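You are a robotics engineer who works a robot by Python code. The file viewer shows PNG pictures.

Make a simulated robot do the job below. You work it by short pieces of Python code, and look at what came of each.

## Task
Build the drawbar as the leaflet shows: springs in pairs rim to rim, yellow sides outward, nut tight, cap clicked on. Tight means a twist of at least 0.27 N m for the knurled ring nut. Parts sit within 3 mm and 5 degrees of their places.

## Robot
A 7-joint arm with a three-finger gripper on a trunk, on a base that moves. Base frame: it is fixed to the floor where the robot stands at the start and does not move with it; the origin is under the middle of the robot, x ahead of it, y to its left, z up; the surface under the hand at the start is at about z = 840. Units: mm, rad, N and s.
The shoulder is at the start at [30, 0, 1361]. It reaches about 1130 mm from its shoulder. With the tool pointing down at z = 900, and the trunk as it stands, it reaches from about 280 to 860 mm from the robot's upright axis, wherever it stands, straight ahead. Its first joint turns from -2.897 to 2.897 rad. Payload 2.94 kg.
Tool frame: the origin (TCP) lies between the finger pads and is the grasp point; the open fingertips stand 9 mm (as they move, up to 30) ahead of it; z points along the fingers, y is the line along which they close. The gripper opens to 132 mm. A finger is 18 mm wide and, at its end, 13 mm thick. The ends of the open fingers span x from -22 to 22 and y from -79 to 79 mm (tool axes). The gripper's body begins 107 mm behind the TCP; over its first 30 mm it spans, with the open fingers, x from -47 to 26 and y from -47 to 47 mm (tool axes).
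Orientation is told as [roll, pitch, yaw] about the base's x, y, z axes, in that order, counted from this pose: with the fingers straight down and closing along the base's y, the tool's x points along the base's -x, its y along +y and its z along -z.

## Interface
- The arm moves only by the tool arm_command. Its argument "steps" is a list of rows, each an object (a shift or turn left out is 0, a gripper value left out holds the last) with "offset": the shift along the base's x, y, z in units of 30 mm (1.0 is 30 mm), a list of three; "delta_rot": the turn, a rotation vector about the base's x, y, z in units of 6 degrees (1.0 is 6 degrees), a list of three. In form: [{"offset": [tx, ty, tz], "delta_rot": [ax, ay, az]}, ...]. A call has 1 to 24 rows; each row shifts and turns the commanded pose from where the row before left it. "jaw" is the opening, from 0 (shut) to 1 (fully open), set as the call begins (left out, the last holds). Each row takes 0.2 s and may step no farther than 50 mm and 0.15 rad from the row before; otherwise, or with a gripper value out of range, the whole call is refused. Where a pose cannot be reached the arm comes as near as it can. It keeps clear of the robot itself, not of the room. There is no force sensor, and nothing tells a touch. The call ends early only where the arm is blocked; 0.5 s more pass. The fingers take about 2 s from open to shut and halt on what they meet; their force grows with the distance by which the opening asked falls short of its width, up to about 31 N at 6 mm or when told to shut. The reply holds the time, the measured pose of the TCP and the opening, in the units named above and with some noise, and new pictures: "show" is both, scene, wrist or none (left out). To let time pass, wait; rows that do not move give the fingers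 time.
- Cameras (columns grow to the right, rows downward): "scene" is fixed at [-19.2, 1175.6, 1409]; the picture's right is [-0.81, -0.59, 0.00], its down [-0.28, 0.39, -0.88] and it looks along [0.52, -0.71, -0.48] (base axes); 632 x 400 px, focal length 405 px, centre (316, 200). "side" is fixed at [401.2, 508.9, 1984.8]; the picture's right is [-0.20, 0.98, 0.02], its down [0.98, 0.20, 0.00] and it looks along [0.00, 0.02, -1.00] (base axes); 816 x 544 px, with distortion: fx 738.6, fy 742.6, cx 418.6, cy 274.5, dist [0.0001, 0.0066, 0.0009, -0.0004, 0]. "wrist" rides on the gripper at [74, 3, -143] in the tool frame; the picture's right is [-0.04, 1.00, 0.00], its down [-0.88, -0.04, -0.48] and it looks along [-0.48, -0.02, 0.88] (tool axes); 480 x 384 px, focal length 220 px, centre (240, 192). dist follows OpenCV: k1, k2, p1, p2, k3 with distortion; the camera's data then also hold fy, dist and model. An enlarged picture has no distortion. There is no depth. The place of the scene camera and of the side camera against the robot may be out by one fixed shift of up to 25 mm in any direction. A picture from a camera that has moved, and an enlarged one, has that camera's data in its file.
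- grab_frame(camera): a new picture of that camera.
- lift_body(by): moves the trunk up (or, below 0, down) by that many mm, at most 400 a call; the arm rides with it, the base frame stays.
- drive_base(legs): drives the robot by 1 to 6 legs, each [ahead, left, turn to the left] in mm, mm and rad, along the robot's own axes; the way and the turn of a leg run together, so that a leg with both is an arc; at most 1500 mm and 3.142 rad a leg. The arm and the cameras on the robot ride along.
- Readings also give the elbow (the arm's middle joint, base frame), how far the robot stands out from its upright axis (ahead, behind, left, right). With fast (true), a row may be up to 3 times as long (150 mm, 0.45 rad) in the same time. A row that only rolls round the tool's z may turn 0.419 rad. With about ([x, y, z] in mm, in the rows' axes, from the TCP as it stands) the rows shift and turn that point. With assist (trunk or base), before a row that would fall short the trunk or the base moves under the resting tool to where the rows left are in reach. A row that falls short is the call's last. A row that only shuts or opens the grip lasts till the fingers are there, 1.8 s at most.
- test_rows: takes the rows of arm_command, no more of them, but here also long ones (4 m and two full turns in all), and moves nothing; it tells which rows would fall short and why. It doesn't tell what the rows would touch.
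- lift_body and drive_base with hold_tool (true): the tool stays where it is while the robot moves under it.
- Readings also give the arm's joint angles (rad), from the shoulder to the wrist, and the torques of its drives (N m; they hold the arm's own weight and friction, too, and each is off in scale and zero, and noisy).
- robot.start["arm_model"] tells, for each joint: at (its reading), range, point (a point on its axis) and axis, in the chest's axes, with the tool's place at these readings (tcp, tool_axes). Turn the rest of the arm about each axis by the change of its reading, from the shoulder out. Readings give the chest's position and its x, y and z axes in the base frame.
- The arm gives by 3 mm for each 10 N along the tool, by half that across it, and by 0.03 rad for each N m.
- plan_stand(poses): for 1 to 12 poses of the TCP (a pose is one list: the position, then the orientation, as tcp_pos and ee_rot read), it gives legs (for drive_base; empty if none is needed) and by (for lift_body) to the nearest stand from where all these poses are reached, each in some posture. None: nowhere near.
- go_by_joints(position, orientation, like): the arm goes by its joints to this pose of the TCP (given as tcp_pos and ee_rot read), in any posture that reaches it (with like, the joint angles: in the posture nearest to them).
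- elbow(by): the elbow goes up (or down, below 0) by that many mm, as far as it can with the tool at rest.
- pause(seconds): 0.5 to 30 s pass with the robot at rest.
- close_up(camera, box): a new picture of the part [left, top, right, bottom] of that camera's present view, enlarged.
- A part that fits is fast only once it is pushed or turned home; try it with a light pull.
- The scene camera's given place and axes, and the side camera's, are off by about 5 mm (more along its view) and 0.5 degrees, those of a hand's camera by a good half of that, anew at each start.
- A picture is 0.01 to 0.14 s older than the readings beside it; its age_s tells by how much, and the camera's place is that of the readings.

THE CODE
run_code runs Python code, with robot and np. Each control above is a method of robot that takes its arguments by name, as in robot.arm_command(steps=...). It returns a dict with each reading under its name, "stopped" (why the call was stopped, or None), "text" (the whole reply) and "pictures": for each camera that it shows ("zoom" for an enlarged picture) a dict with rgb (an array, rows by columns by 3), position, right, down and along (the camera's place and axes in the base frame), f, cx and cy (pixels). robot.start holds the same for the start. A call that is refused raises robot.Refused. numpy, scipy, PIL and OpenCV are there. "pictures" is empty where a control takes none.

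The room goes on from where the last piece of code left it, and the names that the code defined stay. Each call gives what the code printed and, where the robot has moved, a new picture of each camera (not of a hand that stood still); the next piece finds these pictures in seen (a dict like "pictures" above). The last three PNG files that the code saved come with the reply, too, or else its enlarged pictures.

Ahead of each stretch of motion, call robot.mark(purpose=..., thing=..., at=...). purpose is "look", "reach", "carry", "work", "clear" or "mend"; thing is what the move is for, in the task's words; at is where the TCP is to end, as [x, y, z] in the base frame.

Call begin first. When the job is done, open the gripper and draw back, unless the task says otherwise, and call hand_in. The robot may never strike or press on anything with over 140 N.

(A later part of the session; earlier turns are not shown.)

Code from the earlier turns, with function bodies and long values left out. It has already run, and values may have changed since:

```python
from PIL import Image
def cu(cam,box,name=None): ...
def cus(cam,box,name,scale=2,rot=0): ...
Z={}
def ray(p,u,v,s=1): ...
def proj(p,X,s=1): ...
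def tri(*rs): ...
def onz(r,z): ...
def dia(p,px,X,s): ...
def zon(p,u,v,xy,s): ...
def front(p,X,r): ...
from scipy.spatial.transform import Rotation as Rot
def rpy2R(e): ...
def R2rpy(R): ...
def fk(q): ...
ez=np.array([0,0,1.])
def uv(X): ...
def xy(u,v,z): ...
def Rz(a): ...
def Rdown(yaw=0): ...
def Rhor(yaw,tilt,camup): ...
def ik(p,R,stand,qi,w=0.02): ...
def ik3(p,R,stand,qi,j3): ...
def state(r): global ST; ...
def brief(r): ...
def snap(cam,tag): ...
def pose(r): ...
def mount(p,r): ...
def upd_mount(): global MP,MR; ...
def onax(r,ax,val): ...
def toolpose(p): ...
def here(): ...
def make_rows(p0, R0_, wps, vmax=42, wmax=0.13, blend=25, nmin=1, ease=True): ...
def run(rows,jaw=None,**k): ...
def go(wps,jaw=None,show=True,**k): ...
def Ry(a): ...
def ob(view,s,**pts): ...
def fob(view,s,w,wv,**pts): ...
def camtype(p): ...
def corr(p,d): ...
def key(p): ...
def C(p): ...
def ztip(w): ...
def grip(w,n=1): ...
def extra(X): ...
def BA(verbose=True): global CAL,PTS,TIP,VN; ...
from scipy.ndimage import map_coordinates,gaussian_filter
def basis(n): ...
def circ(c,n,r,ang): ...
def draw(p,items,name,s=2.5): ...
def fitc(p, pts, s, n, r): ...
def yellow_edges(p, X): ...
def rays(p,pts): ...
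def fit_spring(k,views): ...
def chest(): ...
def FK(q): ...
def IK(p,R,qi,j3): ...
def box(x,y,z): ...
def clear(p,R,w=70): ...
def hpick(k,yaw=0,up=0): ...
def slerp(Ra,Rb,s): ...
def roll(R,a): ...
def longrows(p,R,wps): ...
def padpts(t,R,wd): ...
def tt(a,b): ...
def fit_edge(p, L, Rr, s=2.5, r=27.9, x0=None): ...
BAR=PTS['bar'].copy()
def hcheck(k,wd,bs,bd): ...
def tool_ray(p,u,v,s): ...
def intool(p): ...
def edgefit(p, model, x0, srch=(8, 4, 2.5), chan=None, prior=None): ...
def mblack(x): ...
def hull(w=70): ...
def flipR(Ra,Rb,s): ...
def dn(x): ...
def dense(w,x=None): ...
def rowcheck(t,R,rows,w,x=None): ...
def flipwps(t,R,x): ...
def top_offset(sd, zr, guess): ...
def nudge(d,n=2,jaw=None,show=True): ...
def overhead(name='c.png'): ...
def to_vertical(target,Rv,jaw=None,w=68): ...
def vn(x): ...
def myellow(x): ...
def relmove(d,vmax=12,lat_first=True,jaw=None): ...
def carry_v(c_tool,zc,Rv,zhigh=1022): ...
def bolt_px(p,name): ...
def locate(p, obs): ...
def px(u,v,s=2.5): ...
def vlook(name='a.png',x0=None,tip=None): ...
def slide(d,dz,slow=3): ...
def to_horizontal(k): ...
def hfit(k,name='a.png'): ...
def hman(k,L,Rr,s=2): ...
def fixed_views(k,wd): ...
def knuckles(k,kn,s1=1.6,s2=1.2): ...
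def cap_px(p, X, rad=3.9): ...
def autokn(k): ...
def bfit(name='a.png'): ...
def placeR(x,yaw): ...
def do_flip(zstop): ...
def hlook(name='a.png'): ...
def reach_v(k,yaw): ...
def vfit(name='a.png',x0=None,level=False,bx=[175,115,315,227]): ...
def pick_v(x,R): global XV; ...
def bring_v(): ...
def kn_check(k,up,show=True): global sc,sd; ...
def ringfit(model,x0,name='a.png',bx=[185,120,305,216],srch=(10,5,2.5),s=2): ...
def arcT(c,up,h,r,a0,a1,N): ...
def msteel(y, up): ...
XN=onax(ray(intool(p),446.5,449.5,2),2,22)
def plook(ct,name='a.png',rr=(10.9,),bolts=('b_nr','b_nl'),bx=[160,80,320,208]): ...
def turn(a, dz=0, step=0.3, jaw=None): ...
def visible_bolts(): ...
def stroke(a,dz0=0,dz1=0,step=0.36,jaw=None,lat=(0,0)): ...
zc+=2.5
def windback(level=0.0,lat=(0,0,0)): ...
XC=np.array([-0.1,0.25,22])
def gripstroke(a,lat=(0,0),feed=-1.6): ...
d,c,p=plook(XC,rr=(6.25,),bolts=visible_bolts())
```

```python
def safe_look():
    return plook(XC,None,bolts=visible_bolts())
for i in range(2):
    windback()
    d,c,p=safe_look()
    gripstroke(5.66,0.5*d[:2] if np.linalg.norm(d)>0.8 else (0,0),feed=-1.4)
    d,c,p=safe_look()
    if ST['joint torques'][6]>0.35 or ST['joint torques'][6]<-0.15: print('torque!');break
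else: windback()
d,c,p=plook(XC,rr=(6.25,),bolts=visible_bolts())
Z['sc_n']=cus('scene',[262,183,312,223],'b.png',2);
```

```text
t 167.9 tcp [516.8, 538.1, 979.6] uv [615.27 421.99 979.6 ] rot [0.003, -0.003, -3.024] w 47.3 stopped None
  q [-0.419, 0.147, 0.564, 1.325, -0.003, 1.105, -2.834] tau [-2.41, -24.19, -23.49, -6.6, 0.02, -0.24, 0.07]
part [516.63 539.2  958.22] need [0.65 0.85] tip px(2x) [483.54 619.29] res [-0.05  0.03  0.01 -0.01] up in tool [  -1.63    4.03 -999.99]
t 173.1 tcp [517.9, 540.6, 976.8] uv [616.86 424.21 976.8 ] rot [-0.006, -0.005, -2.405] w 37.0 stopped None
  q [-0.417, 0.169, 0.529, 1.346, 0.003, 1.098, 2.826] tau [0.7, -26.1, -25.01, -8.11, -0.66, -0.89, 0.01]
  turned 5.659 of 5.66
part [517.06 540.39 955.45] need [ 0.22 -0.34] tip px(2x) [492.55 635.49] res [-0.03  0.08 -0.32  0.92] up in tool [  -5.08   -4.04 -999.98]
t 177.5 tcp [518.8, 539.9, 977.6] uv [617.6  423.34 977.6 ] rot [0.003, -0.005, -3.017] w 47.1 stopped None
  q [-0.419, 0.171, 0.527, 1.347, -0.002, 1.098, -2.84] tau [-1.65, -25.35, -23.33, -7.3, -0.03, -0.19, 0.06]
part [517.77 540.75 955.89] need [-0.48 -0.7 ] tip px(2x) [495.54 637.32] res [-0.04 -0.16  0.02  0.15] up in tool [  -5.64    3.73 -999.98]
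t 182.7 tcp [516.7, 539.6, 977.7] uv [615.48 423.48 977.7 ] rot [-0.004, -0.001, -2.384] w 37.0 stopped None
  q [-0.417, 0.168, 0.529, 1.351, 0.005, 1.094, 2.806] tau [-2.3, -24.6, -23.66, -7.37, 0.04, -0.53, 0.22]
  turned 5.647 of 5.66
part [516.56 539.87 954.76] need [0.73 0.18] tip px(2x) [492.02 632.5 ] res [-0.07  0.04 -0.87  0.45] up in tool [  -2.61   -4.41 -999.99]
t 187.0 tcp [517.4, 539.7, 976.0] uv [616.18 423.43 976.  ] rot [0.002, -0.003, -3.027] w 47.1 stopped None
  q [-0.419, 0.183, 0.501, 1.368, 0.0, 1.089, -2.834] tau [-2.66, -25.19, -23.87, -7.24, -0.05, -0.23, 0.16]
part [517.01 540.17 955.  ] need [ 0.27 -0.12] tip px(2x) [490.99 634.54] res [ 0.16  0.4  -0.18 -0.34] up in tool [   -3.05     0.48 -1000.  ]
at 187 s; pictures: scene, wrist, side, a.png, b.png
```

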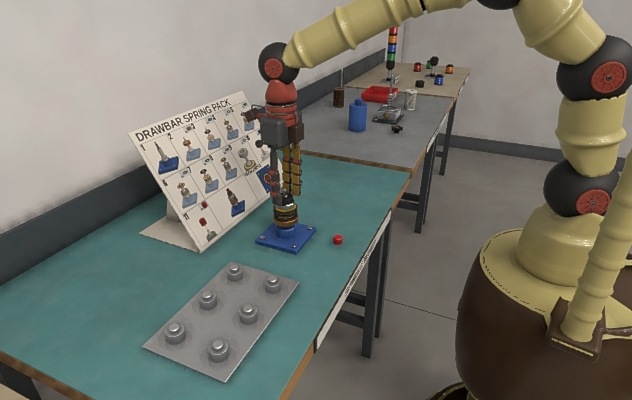

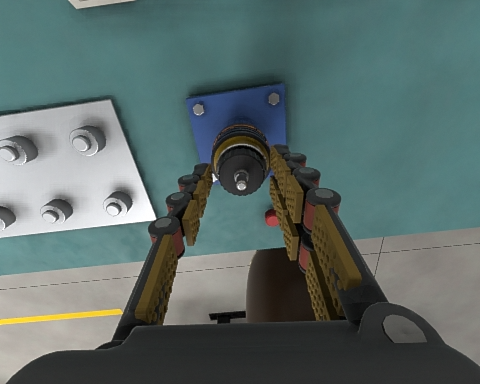

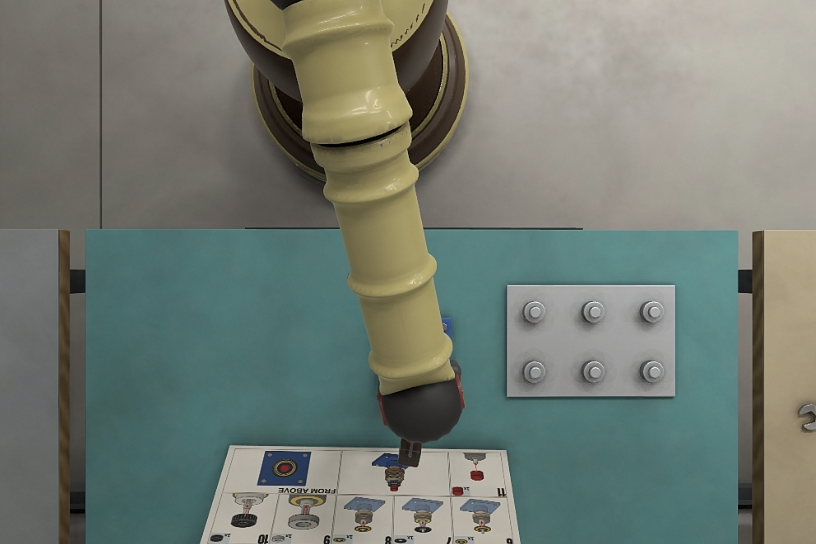

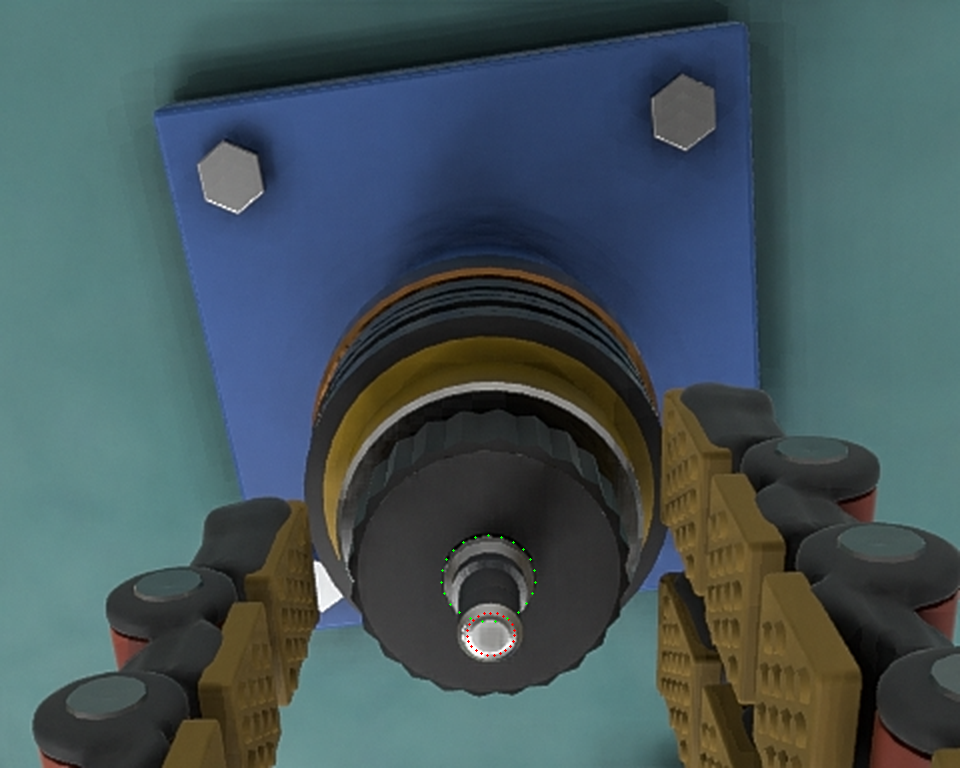

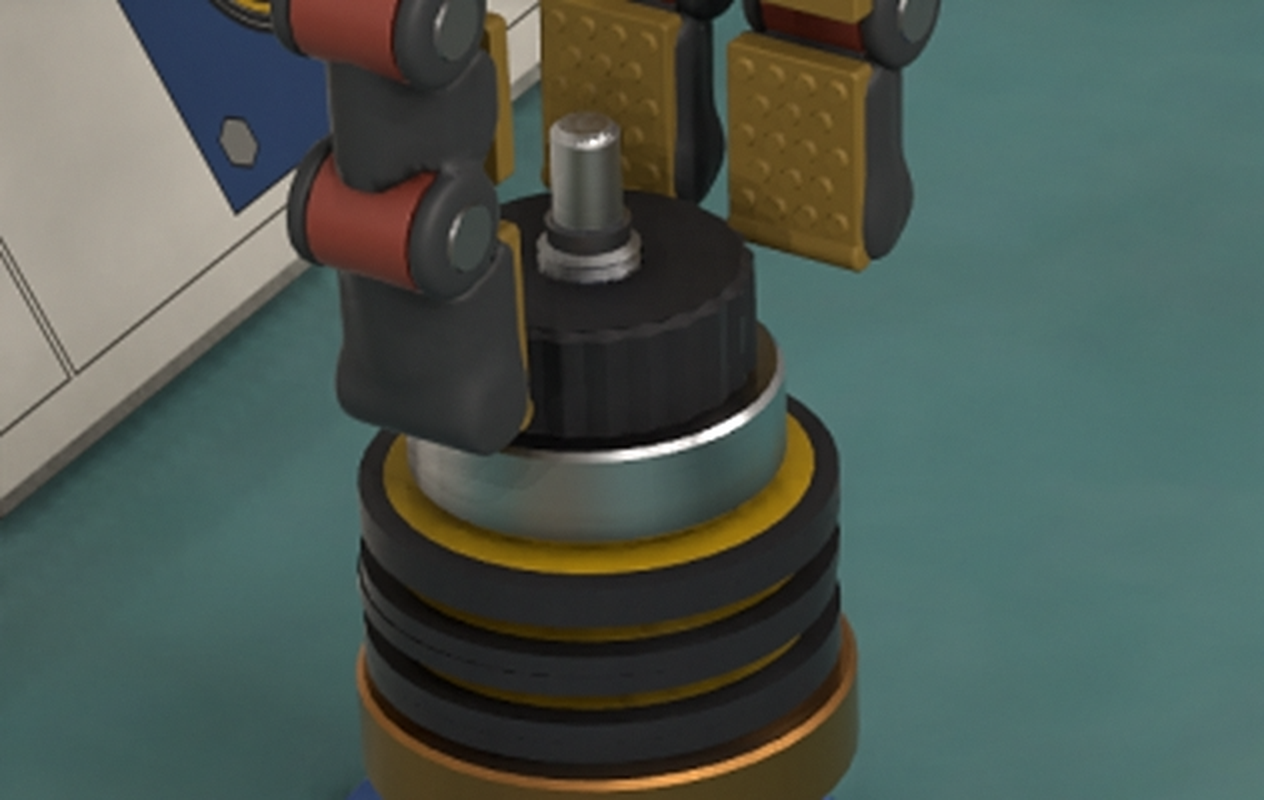

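```python
sc=C(Z['sc_n']);A0=zon(sc,585,127,BAR,2);print('tip',A0,BAR)
ax=np.r_[A0[:2],0]
print('nut top back',zon(sc,600,189,front(sc,ax,-17.3),2)[2],'front',zon(sc,590,327,front(sc,ax,17.3),2)[2],'nut bottom',zon(sc,595,437,front(sc,ax,18.8),2)[2])
print('steel top front',zon(sc,597,448,front(sc,ax,21.2),2)[2],'steel bottom',zon(sc,599,541,front(sc,ax,22),2)[2])
im=Image.fromarray(np.clip(sc['rgb'].astype(float)*2.5,0,255).astype(np.uint8)).crop((180,80,440,300)).resize((1040,880),Image.LANCZOS);im.save('a.png')
print([robot.grab_frame(camera='wrist').keys()][0])
```

```text
tip [517.28 540.05 971.53] [517.29 540.05 971.56]
nut top back 954.584731421394 front 955.0298877641201 nut bottom 941.6580977142529
steel top front 941.5604327419123 steel bottom 929.8953002168428
dict_keys(['stopped', 'text', 'taken', 'pictures'])
at 187 s; pictures: a.png
```

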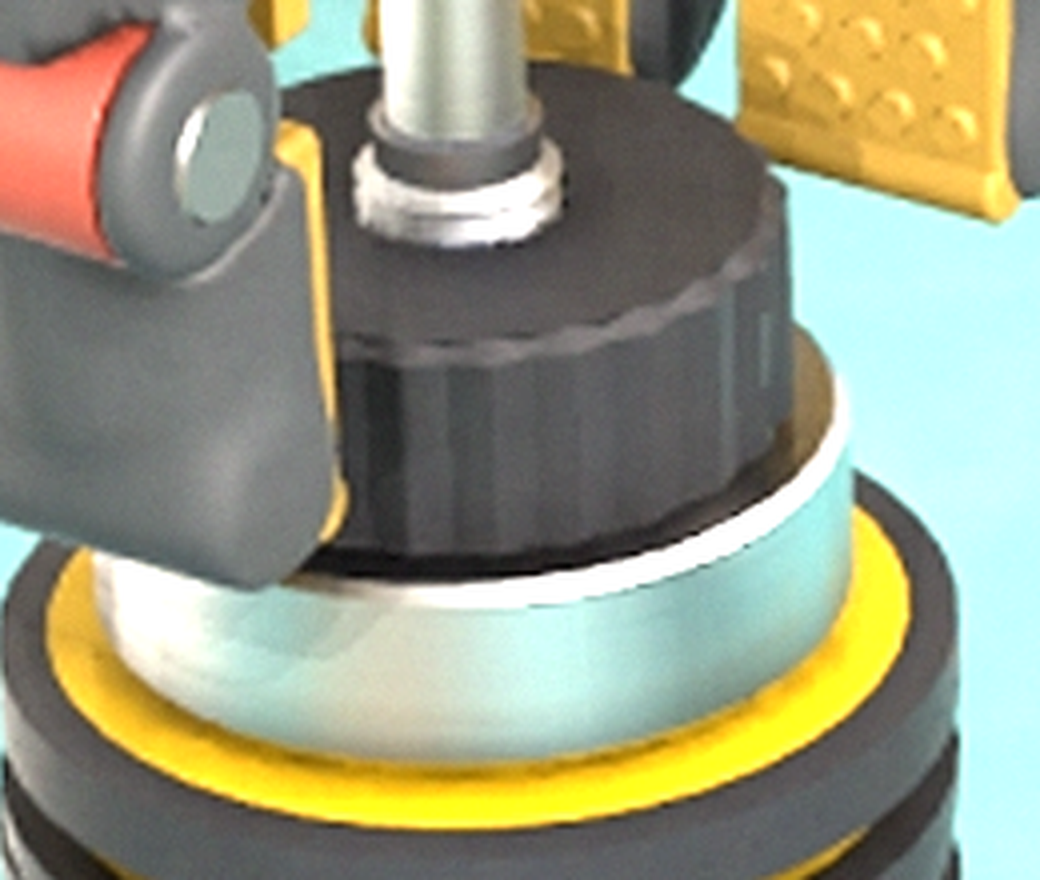

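```python
grip(27)
q70=ST['joint angles'][6];tot=0;KN=[]
def knurl():
    p=cu('wrist',[205,140,285,204]);wt=intool(p);im=gaussian_filter(p['rgb'].astype(float).sum(2),0.7)
    g=np.radians(np.linspace(135,225,361));best=[]
    c=np.array([XC[0],XC[1],22.8]);rr=np.linspace(16.5,21,46)
    prof=[]
    for a in g:
        U=proj(wt,c+np.outer(rr,[np.cos(a),np.sin(a),0]));v=map_coordinates(im,U[:,::-1].T,order=1);prof.append(v)
    prof=np.array(prof);m=prof.mean(1);m=m-np.polyval(np.polyfit(g,m,3),g)
    z=(m*np.exp(-1j*24*g)*np.hanning(len(g))).sum();KN.append(p);return np.degrees(np.angle(z))/24,abs(z)
print('knurl',knurl())
for i in range(5):
    r=run([{'delta_rot':[0,0,-0.1/np.radians(6)]}]*3);tot+=0.3
    print('turned cmd',round(tot,2),'got',round(r['joint angles'][6]-q70,3),'tau7',r['joint torques'][6],'w',r['gripper_width'],'knurl',np.round(knurl(),1),r['stopped'])
    if abs(r['joint torques'][6]-0.12)>0.3 or r['stopped']: break
im=np.concatenate([KN[0]['rgb'],KN[-1]['rgb']],1);Image.fromarray(np.clip(im*1.8,0,255).astype(np.uint8)).resize((1440,576),Image.LANCZOS).save('a.png')
```

```text
t 188.1 tcp [517.8, 540.0, 976.5] uv [616.64 423.65 976.5 ] rot [0.003, -0.005, -3.034] w 36.9 stopped None
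  q [-0.419, 0.15, 0.571, 1.314, 0.0, 1.105, -2.826] tau [-1.72, -24.25, -23.9, -6.97, 0.23, -0.4, 0.21]
knurl (np.float64(2.0357613411743074), np.float64(1295.3975384876148))
turned cmd 0.3 got 0.285 tau7 0.42 w 36.9 knurl [   1.5 1186.4] None
turned cmd 0.6 got 0.592 tau7 0.17 w 36.9 knurl [   5.7 1156.1] None
turned cmd 0.9 got 0.89 tau7 0.23 w 36.9 knurl [  6.9 990.8] None
turned cmd 1.2 got 1.194 tau7 0.12 w 36.9 knurl [  -5.4 1160.1] None
turned cmd 1.5 got 1.484 tau7 0.27 w 36.9 knurl [  -3.1 1072.5] None
at 193 s; pictures: scene, wrist, side, a.png
```

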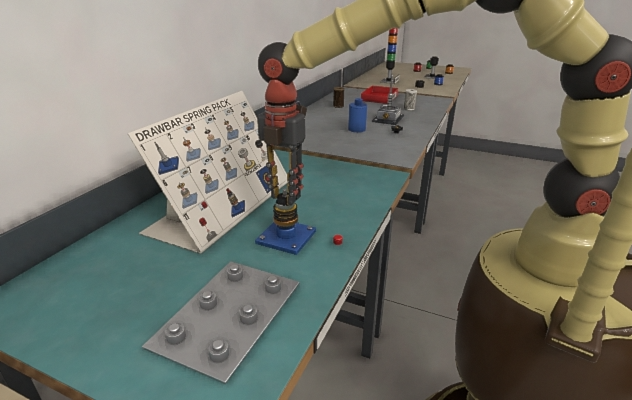

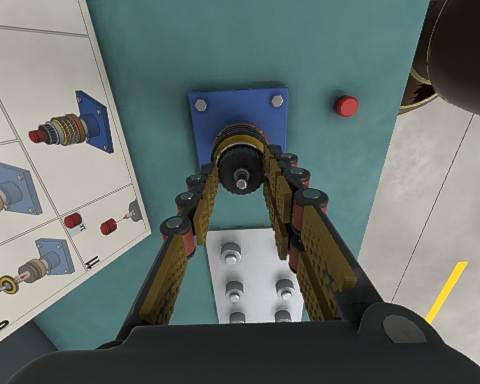

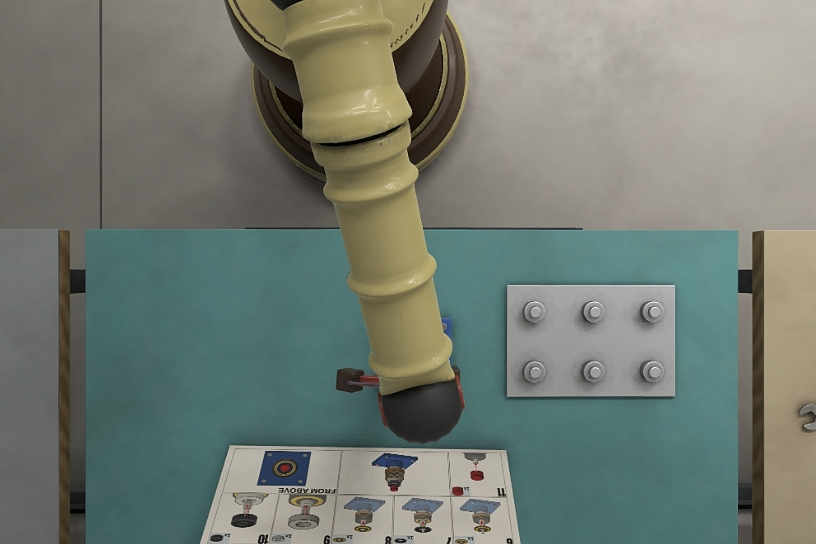

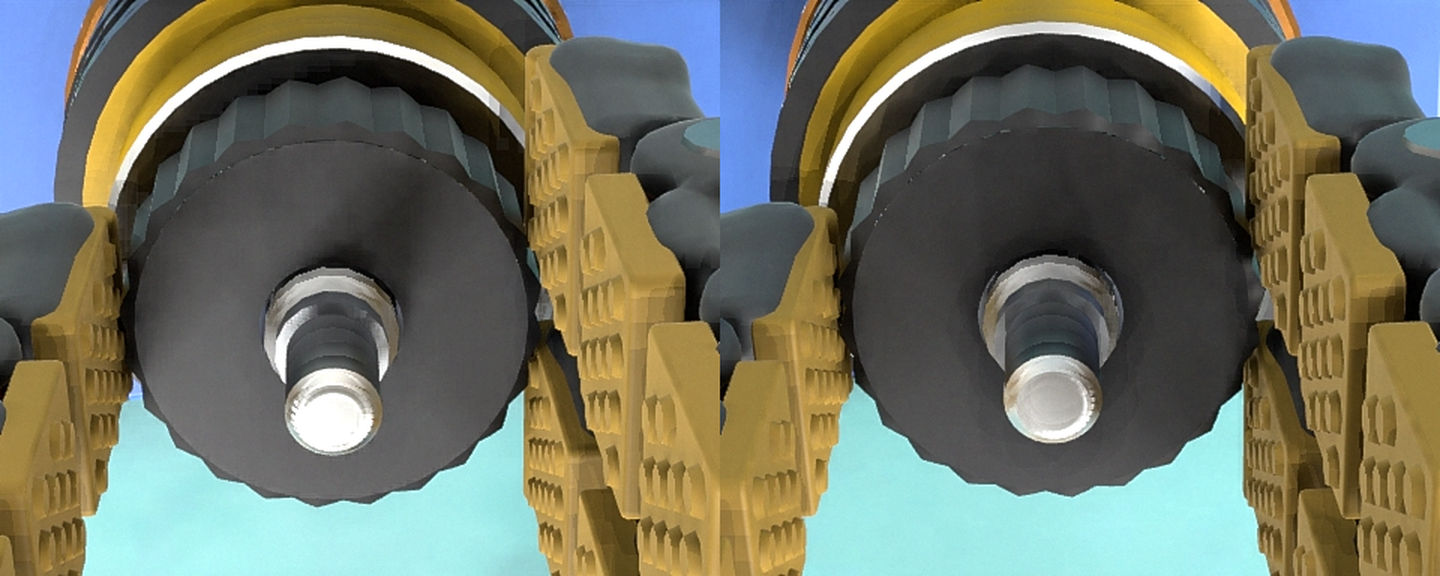

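```python
def yawvis():
    p=cu('wrist',[160,80,320,208]);obs=[(PTS[k],bolt_px(p,k)) for k in visible_bolts()];w,t,R,s=locate(p,obs);return R2rpy(R)[2]
y0=yawvis();q70=ST['joint angles'][6];t0=ST['time_s'];print(knurl())
tot=0
for i in range(4):
    r=run([{'delta_rot':[0,0,-0.02/np.radians(6)]}],0);tot+=0.02
    print('t',round(r['time_s']-t0,1),'cmd',round(tot,3),'q7',round(r['joint angles'][6]-q70,4),'yaw',round(y0-yawvis(),4),'tau',r['joint torques'],'w',r['gripper_width'],'knurl',round(knurl()[0],2))
for i in range(3):
    r=state(robot.pause(seconds=0.5));print('t',round(r['time_s']-t0,1),'q7',round(r['joint angles'][6]-q70,4),'tau7',r['joint torques'][6])
```

```text
(np.float64(-3.082498442877388), np.float64(1036.367657613884))
t 0.4 cmd 0.02 q7 0.012 yaw 0.015 tau [0.99, -24.14, -22.44, -6.15, -0.31, -0.44, 0.4] w 36.9 knurl -2.08
t 0.8 cmd 0.04 q7 0.038 yaw 0.0418 tau [-1.14, -24.44, -22.07, -5.67, -0.11, 0.02, 0.36] w 36.9 knurl -0.72
t 1.2 cmd 0.06 q7 0.052 yaw 0.057 tau [0.63, -23.94, -22.66, -6.08, -0.38, 0.19, 0.31] w 36.9 knurl 0.3
t 1.6 cmd 0.08 q7 0.077 yaw 0.0811 tau [-1.54, -25.27, -22.6, -5.41, 0.07, 0.36, 0.36] w 36.9 knurl 1.6
t 2.1 q7 0.08 tau7 0.35
t 2.6 q7 0.08 tau7 0.35
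t 3.1 q7 0.08 tau7 0.29
at 196 s; pictures: scene, wrist, side, 464_zoom.png, 466_zoom.png, 468_zoom.png
```

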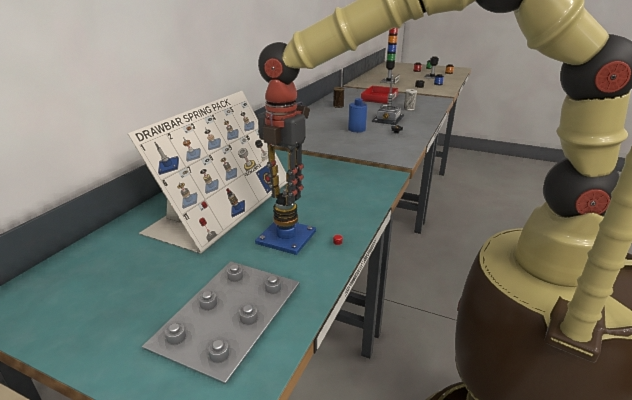

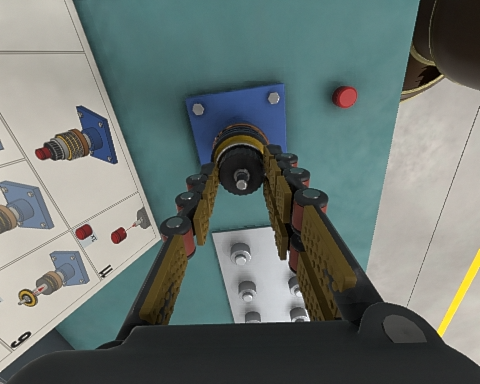

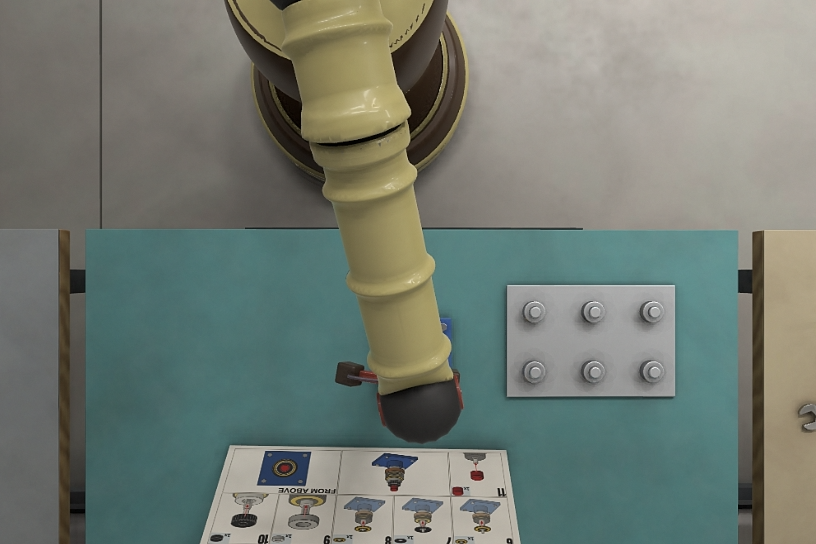

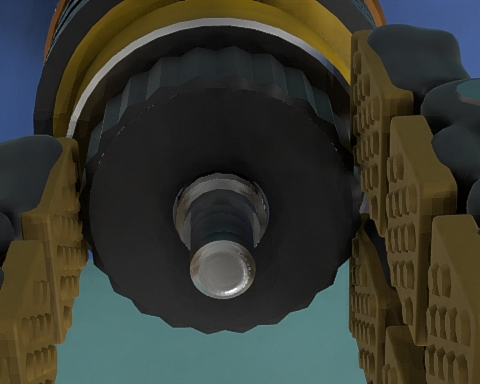

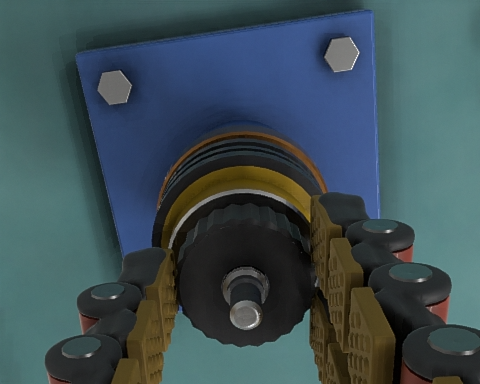

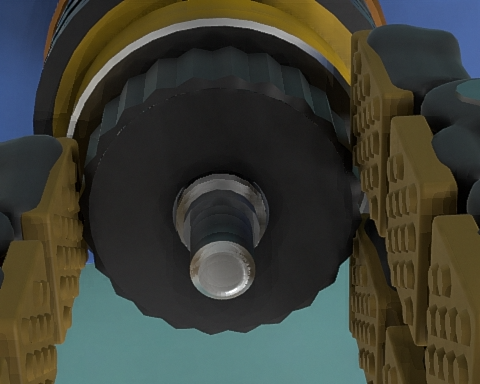

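```python
def zvis():
    p=cu('wrist',[160,80,320,208]);obs=[(PTS[k],bolt_px(p,k)) for k in visible_bolts()];w,t,R,s=locate(p,obs);return t,p
t0_,p0_=zvis();tau0=np.array(ST['joint torques']);print(t0_,tau0);cz=0
for i in range(4):
    r=nudge([0,0,-2.5],2,show=False);cz-=2.5;t1,p1_=zvis()
    print('cmd',cz,'moved',t1-t0_,'tau',r['joint torques'],'w',r['gripper_width'])
    if t1[2]-t0_[2]<-1.5: break
_,_,pts=FK(np.array(ST['joint angles']));print('levers',[round(np.linalg.norm((t1-pts[i])[:2])) for i in(1,2,3)])
im=np.concatenate([p0_['rgb'],p1_['rgb']],1);Image.fromarray(np.clip(im*1.5,0,255).astype(np.uint8)).resize((1440,576),Image.LANCZOS).save('a.png')
```

```text
[517.84 540.97 976.49] [ -1.18 -24.71 -22.88  -6.3    0.37   0.81   0.29]
cmd -2.5 moved [-0.15 -0.24  0.33] tau [-2.19, -22.13, -22.12, -5.66, 0.17, -0.24, 0.37] w 36.9
cmd -5.0 moved [-0.14 -0.24  0.13] tau [-2.25, -19.76, -18.13, -5.21, 0.41, -0.61, 0.28] w 36.9
cmd -7.5 moved [-0.13 -0.24  0.13] tau [-2.43, -16.33, -17.05, -4.51, 0.28, -1.15, 0.3] w 36.9
cmd -10.0 moved [ 0.18 -0.1   0.1 ] tau [-2.5, -15.58, -15.22, -3.73, 0.18, -1.46, 0.17] w 36.9
levers [606, 570, 391]
at 198 s; pictures: scene, wrist, side, a.png
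```

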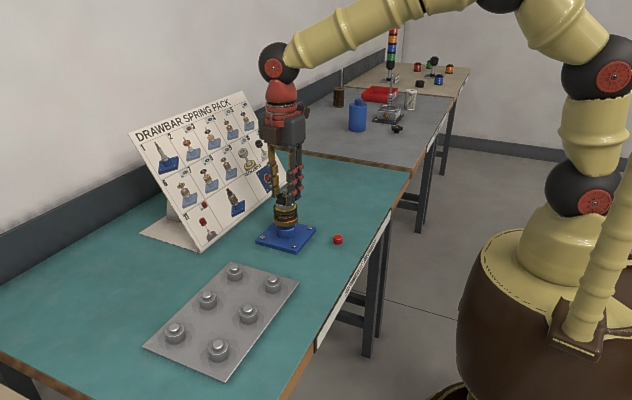

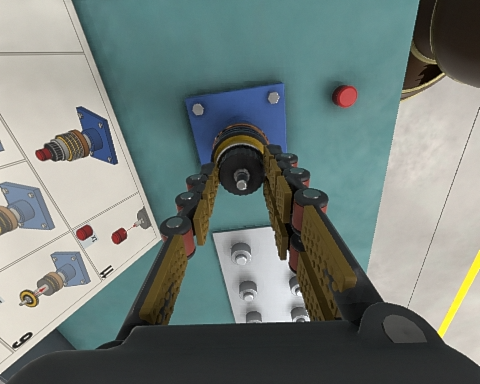

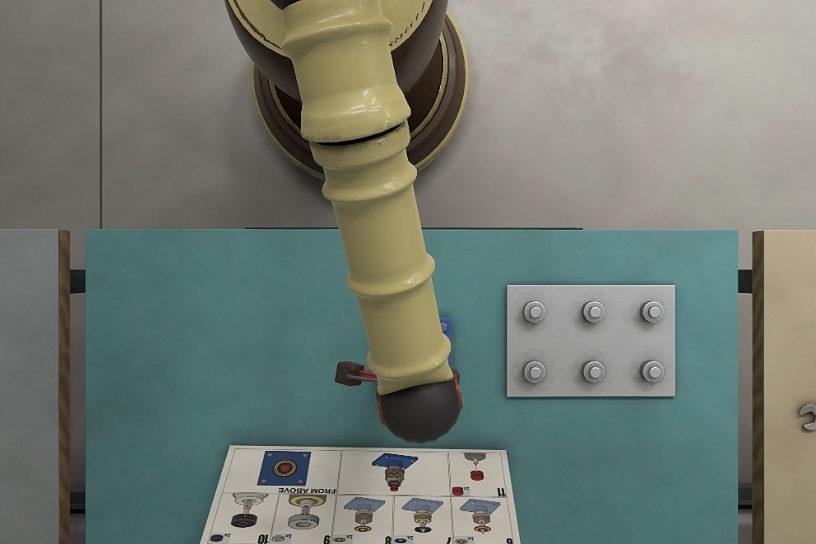

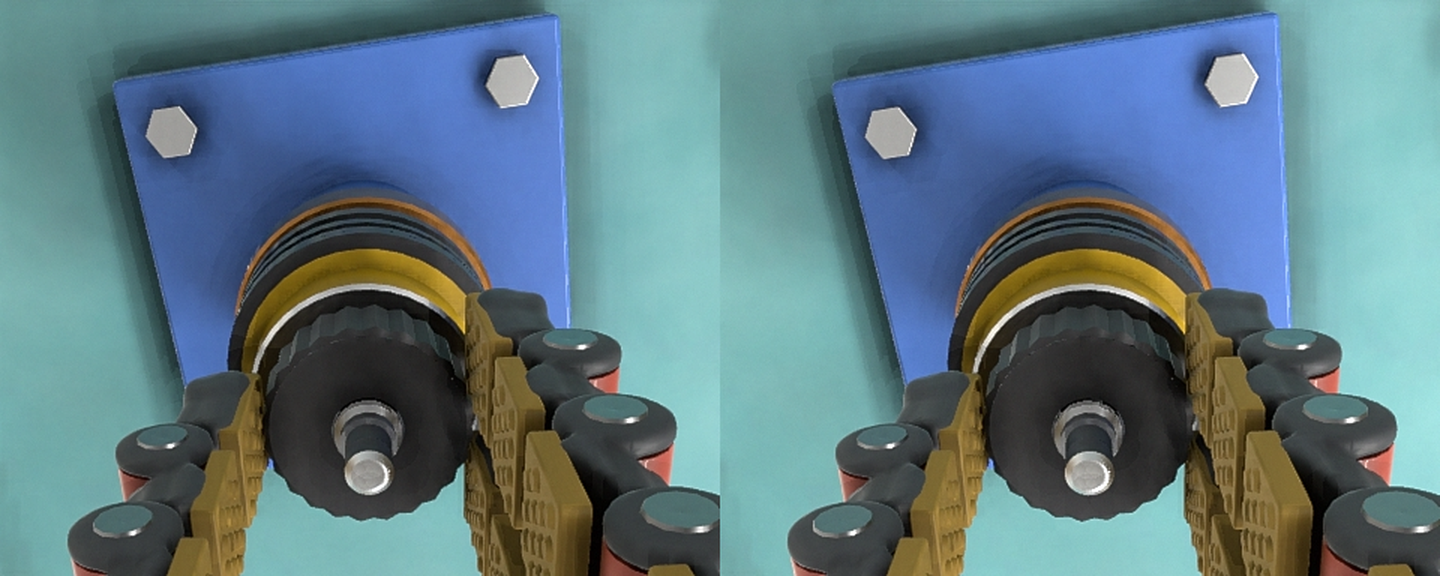

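```python
k0=knurl();y0=yawvis();print('knurl',k0,'yaw',y0)
robot.mark(purpose='work',thing='knurled ring nut',at=[517.8,540.9,975.0])
k=-1/np.radians(6)
rows=[{'offset':[0,0,4/30]},{'offset':[0,0,4/30]},{'delta_rot':[0,0,0.14*k]},{'delta_rot':[0,0,0.40*k]},{'delta_rot':[0,0,0.14*k]}]
r=run(rows);brief(r)
k1=knurl();y1=yawvis();print('knurl',k1,'yaw',y1)
t,p=zvis();print(t)
cus('scene',[255,175,325,240],'a.png',2)
cus('wrist',[185,120,305,216],'b.png',2)
```

```text
knurl (np.float64(2.1051030210020394), np.float64(1047.9753844080903)) yaw 1.6745477220993128
t 199.5 tcp [516.9, 539.2, 975.1] uv [615.59 423.05 975.1 ] rot [0.0, 0.003, 1.002] w 36.9 stopped None
  q [-0.419, 0.154, 0.56, 1.333, -0.003, 1.094, -0.576] tau [-2.74, -24.27, -23.07, -7.41, 0.91, -0.55, 0.23]
knurl (np.float64(-5.030131091904313), np.float64(1078.142130312089)) yaw 1.00177850409976
[517.78 539.88 975.11]
at 199 s; pictures: scene, wrist, side, a.png, b.png
```

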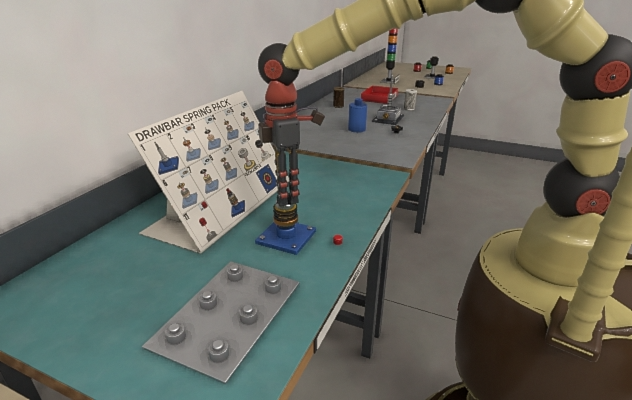

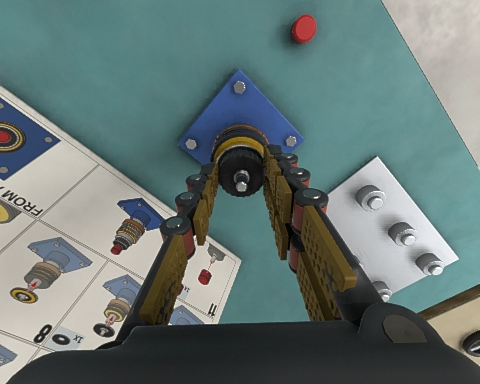

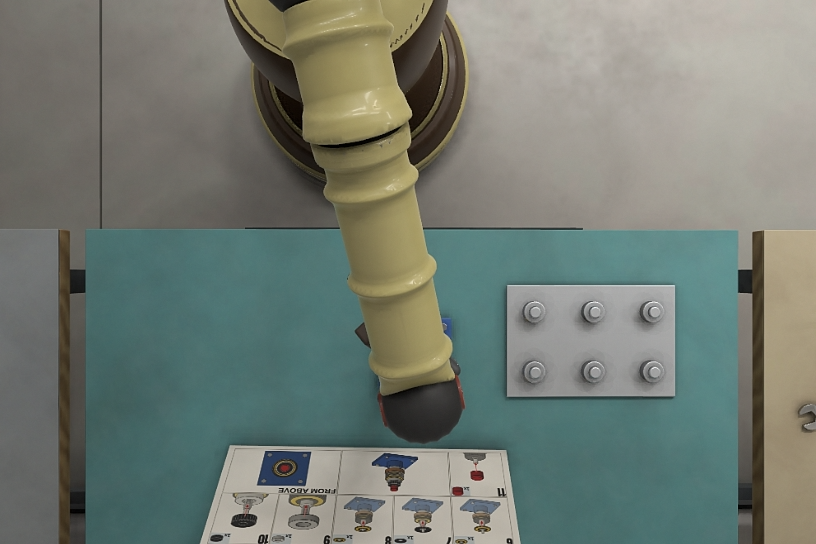

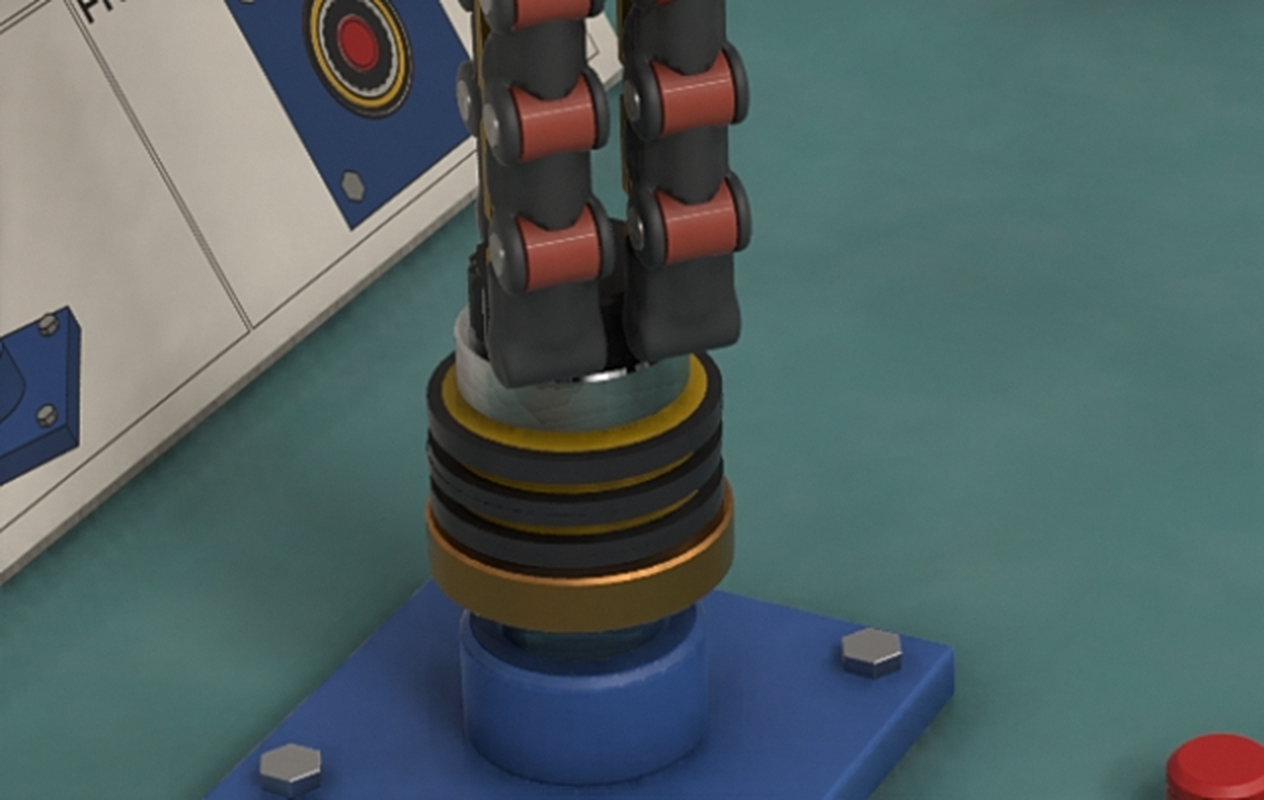

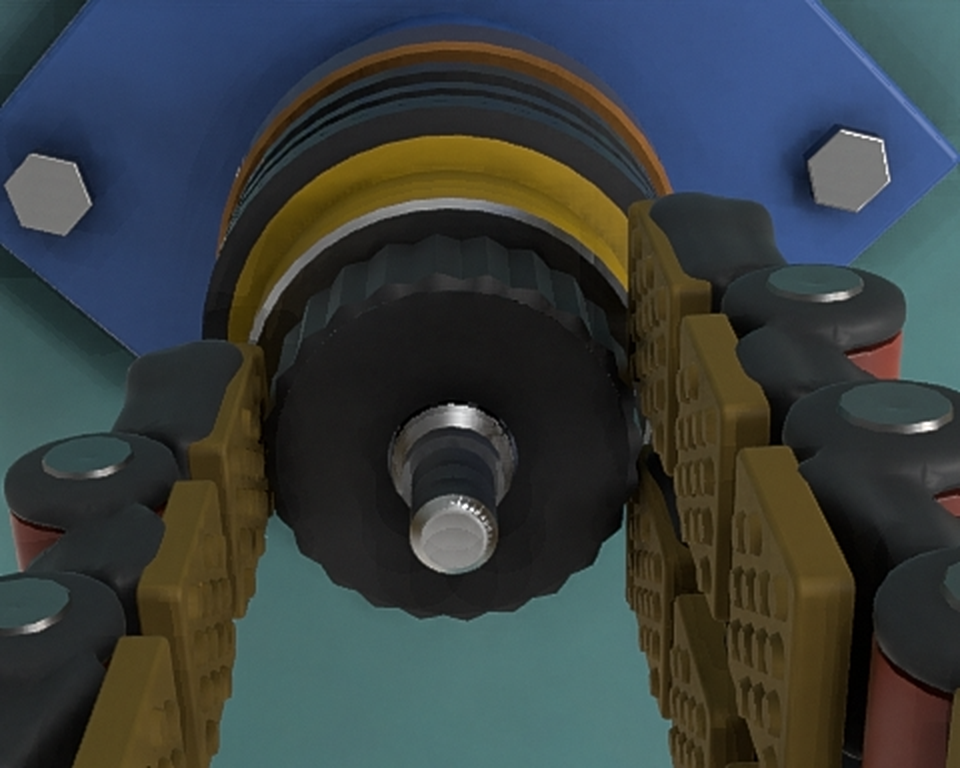

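```python
qA=np.array([-0.415, 0.161, 0.562, 1.321, 0.007, 1.1, -1.257])
tA=np.array([-2.5, -15.58, -15.22, -3.73, 0.18, -1.46, 0.17]);tB=np.array([-2.74, -24.27, -23.07, -7.41, 0.91, -0.55, 0.23])
o0=fk(qA);J=np.zeros((6,7))
for i in range(7):
    dq=np.zeros(7);dq[i]=1e-5;o1=fk(qA+dq)
    J[:3,i]=(o1[0]-o0[0])/1e-5/1000;J[3:,i]=Rot.from_matrix(o1[1]@o0[1].T).as_rotvec()/1e-5
print(J.round(3))
W=np.linalg.lstsq(J.T,tA-tB,rcond=None)[0];print('wrench',W)
print('pure z',(J[2]@(tA-tB))/(J[2]@J[2]), (tA-tB)/J[2])
```

```text
[[ 0.24 -0.05 -0.25 -0.38 -0.1  -0.25  0.  ]
 [-0.55 -0.02 -0.11 -0.17  0.22 -0.11  0.  ]
 [ 0.   -0.6  -0.57 -0.39  0.   -0.    0.  ]
 [ 0.   -0.4  -0.4  -0.4   0.82 -0.4  -0.  ]
 [ 0.    0.92  0.92  0.92  0.36  0.92  0.01]
 [-1.   -0.   -0.   -0.   -0.45  0.01 -1.  ]]
wrench [  4.53   1.45 -14.86  -0.68  -0.02   0.06]
pure z -13.33709201131543 [      597.54       -14.46       -13.87        -9.5       -545.07      2355.71 -12141264.27]
at 199 s; pictures: none, as the robot has not moved
```

```python
def taus(n=8):
    T=np.array([state(robot.pause(seconds=0.5))['joint torques'] for _ in range(n)]);print('J7',T[:,6],'mean',T.mean(0).round(3));return T
T0=taus(5);ya=yawvis();ka=knurl()
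r=turn(0.12,step=0.03)
yb=yawvis();kb=knurl();print('dyaw',ya-yb,ka,kb)
T1=taus(8);print(yawvis()-yb,knurl())
```

```text
J7 [0.41 0.28 0.19 0.25 0.24] mean [ -3.41 -23.66 -22.7   -7.3    0.72  -0.84   0.27]
t 203.1 tcp [516.4, 539.3, 975.0] uv [615.12 423.24 975.  ] rot [-0.003, 0.005, 0.887] w 36.9 stopped None
  q [-0.421, 0.155, 0.559, 1.333, -0.005, 1.094, -0.457] tau [-2.87, -24.81, -23.82, -7.72, 0.67, -1.21, 0.41]
dyaw 0.11248116530496521 (np.float64(-4.82235931225022), np.float64(1006.0141199572951)) (np.float64(0.4262090728771574), np.float64(956.6724538778022))
J7 [0.47 0.52 0.4  0.38 0.52 0.48 0.42 0.42] mean [ -2.4  -24.83 -23.76  -7.39   0.67  -1.18   0.45]
-0.0022829768278997964 (np.float64(0.5930989496497879), np.float64(951.403405883927))
at 207 s; pictures: scene, wrist, side, 511_zoom.png, 520_zoom.png, 522_zoom.png
```

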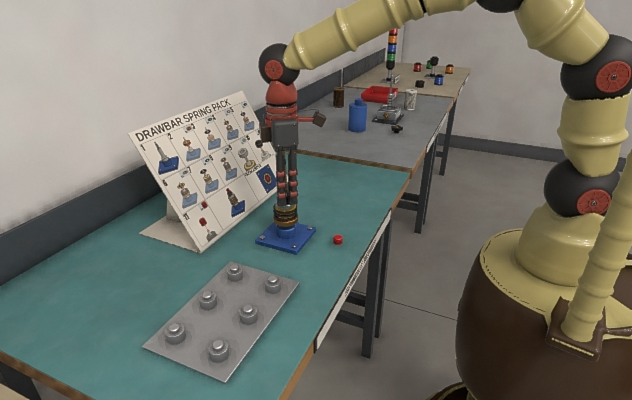

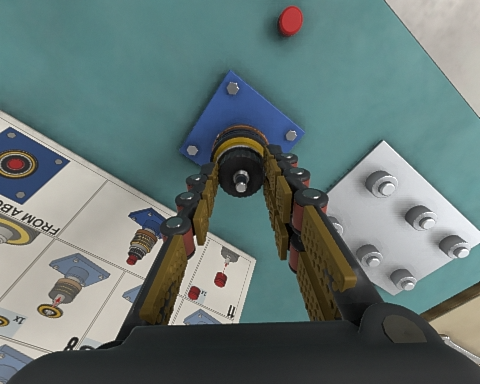

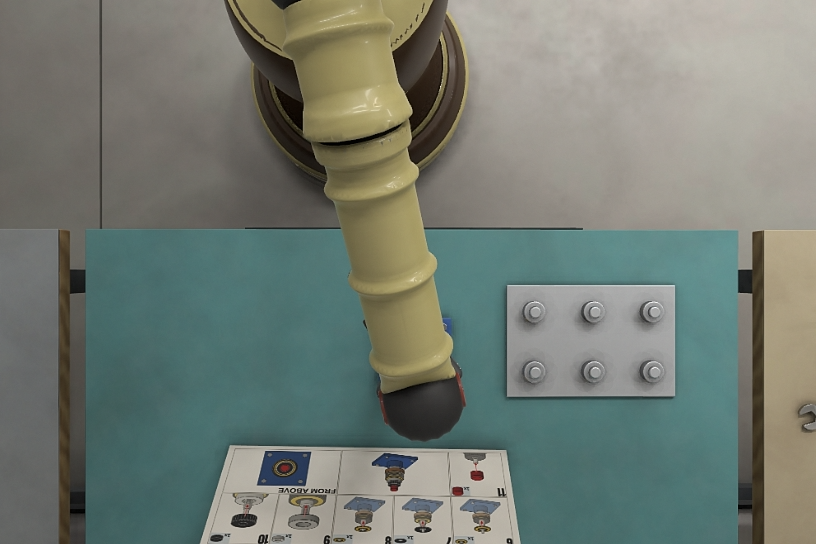

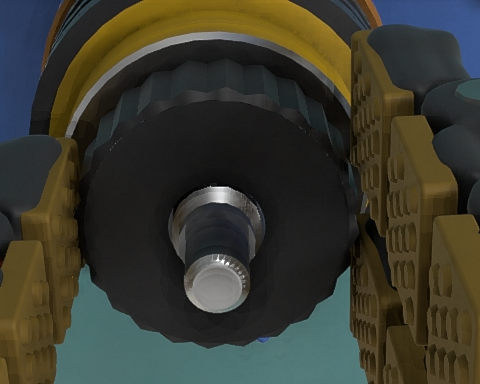

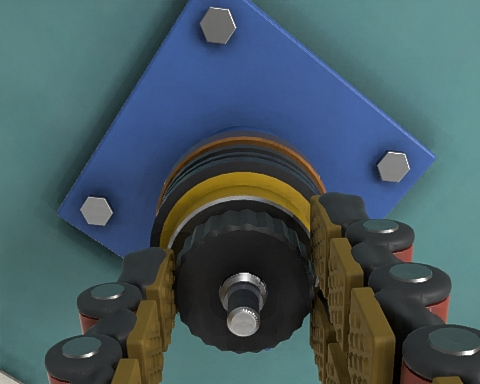

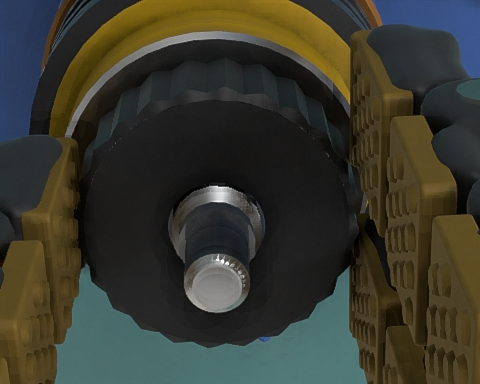

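```python
robot.mark(purpose='clear',thing='knurled ring nut',at=[517.8,540.0,975.0])
r=grip(47)
T2=taus(8);print('net',T1[:,6].mean()-T2[:,6].mean(),'yaw',yawvis()-yb,knurl())
t,p=zvis();print(t)
print(PTS)
cus('wrist',[265,0,315,40],'a.png',1)
cus('scene',[318,222,358,252],'b.png',1)
```

```text
t 208.0 tcp [517.6, 540.3, 974.7] uv [616.5  423.98 974.7 ] rot [-0.001, 0.0, 0.87] w 47.3 stopped None
  q [-0.417, 0.154, 0.559, 1.333, 0.002, 1.093, -0.449] tau [-2.12, -24.2, -23.8, -6.33, 0.2, -0.08, 0.13]
J7 [0.05 0.12 0.13 0.08 0.11 0.13 0.16 0.09] mean [ -1.72 -25.33 -23.62  -6.96   0.08  -0.17   0.11]
net 0.34249999999999997 yaw -0.016300775231173792 (np.float64(3.428215742956801), np.float64(992.4007347135887))
[518.57 540.79 975.26]
{'b_fl': array([549.93, 589.72, 855.7 ]), 'b_fr': array([566.78, 507.56, 855.71]), 'b_nl': array([467.58, 572.83, 855.73]), 'b_nr': array([484.54, 490.59, 855.72]), 'bar': array([517.29, 540.05, 971.56]), 'bronze': array([473.67, 177.57, 851.96]), 'c_fl': array([498.93, 944.06, 845.83]), 'c_fr': array([551.37, 690.97, 845.95]), 'c_nl': array([334.13, 909.81, 845.97]), 'c_nr': array([386.7 , 656.76, 845.74]), 'cap': array([404.48, 484.87, 855.44]), 'fl': array([468.37, 897.61, 870.69]), 'fm': array([486.48, 809.45, 870.67]), 'fr': array([504.84, 721.41, 870.66]), 'nl': array([380.49, 879.42, 870.68]), 'nm': array([398.69, 791.21, 870.66]), 'nr': array([416.83, 703.33, 870.67]), 'nut': array([773.92, 171.72, 853.73]), 'steel': array([564.82, 403.74, 851.43])}
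at 212 s; pictures: scene, wrist, side, a.png, b.png
```

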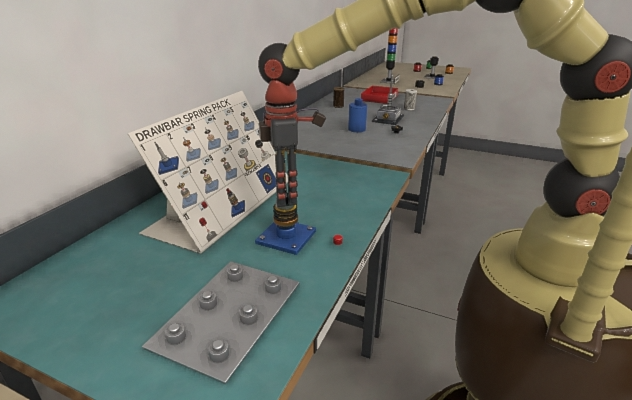

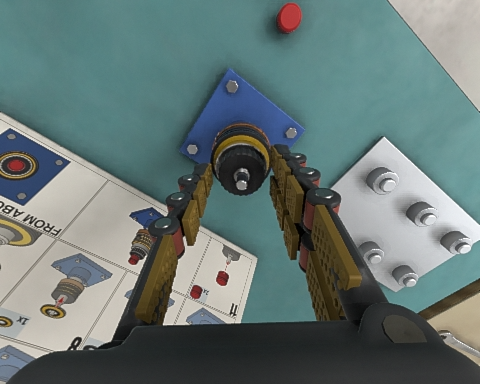

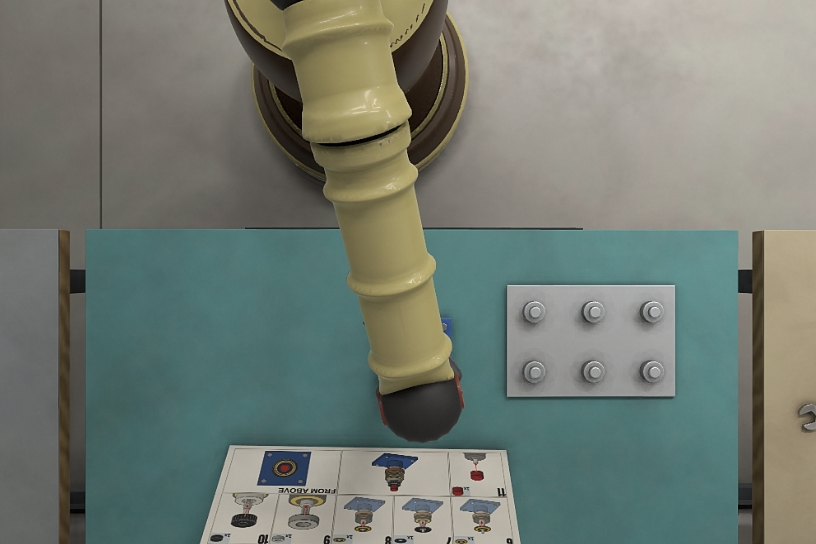

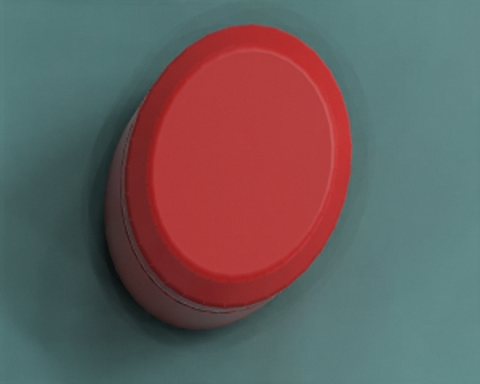

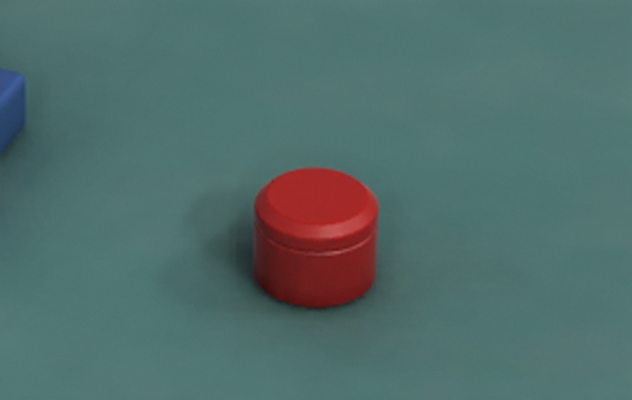

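```python
ps=C(cu('scene',[318,222,358,252]))
pw=cu('wrist',[265,0,315,40])
pb_=cu('wrist',[160,60,320,188]);obs=[(PTS[k],bolt_px(pb_,k)) for k in visible_bolts()];print(visible_bolts())
c=PTS['cap'];g=np.linspace(0,2*np.pi,24)
for nm,w in (('a.png',ps),('b.png',C(pw))):
    draw(w,[(circ(c,ez,8.8,g),'lime'),(circ(c-[0,0,2],ez,11,g),'yellow'),(circ(np.r_[c[:2],841],ez,11,g),'cyan')],nm,2)
```

```text
['b_nr']
at 212 s; pictures: a.png, b.png
```

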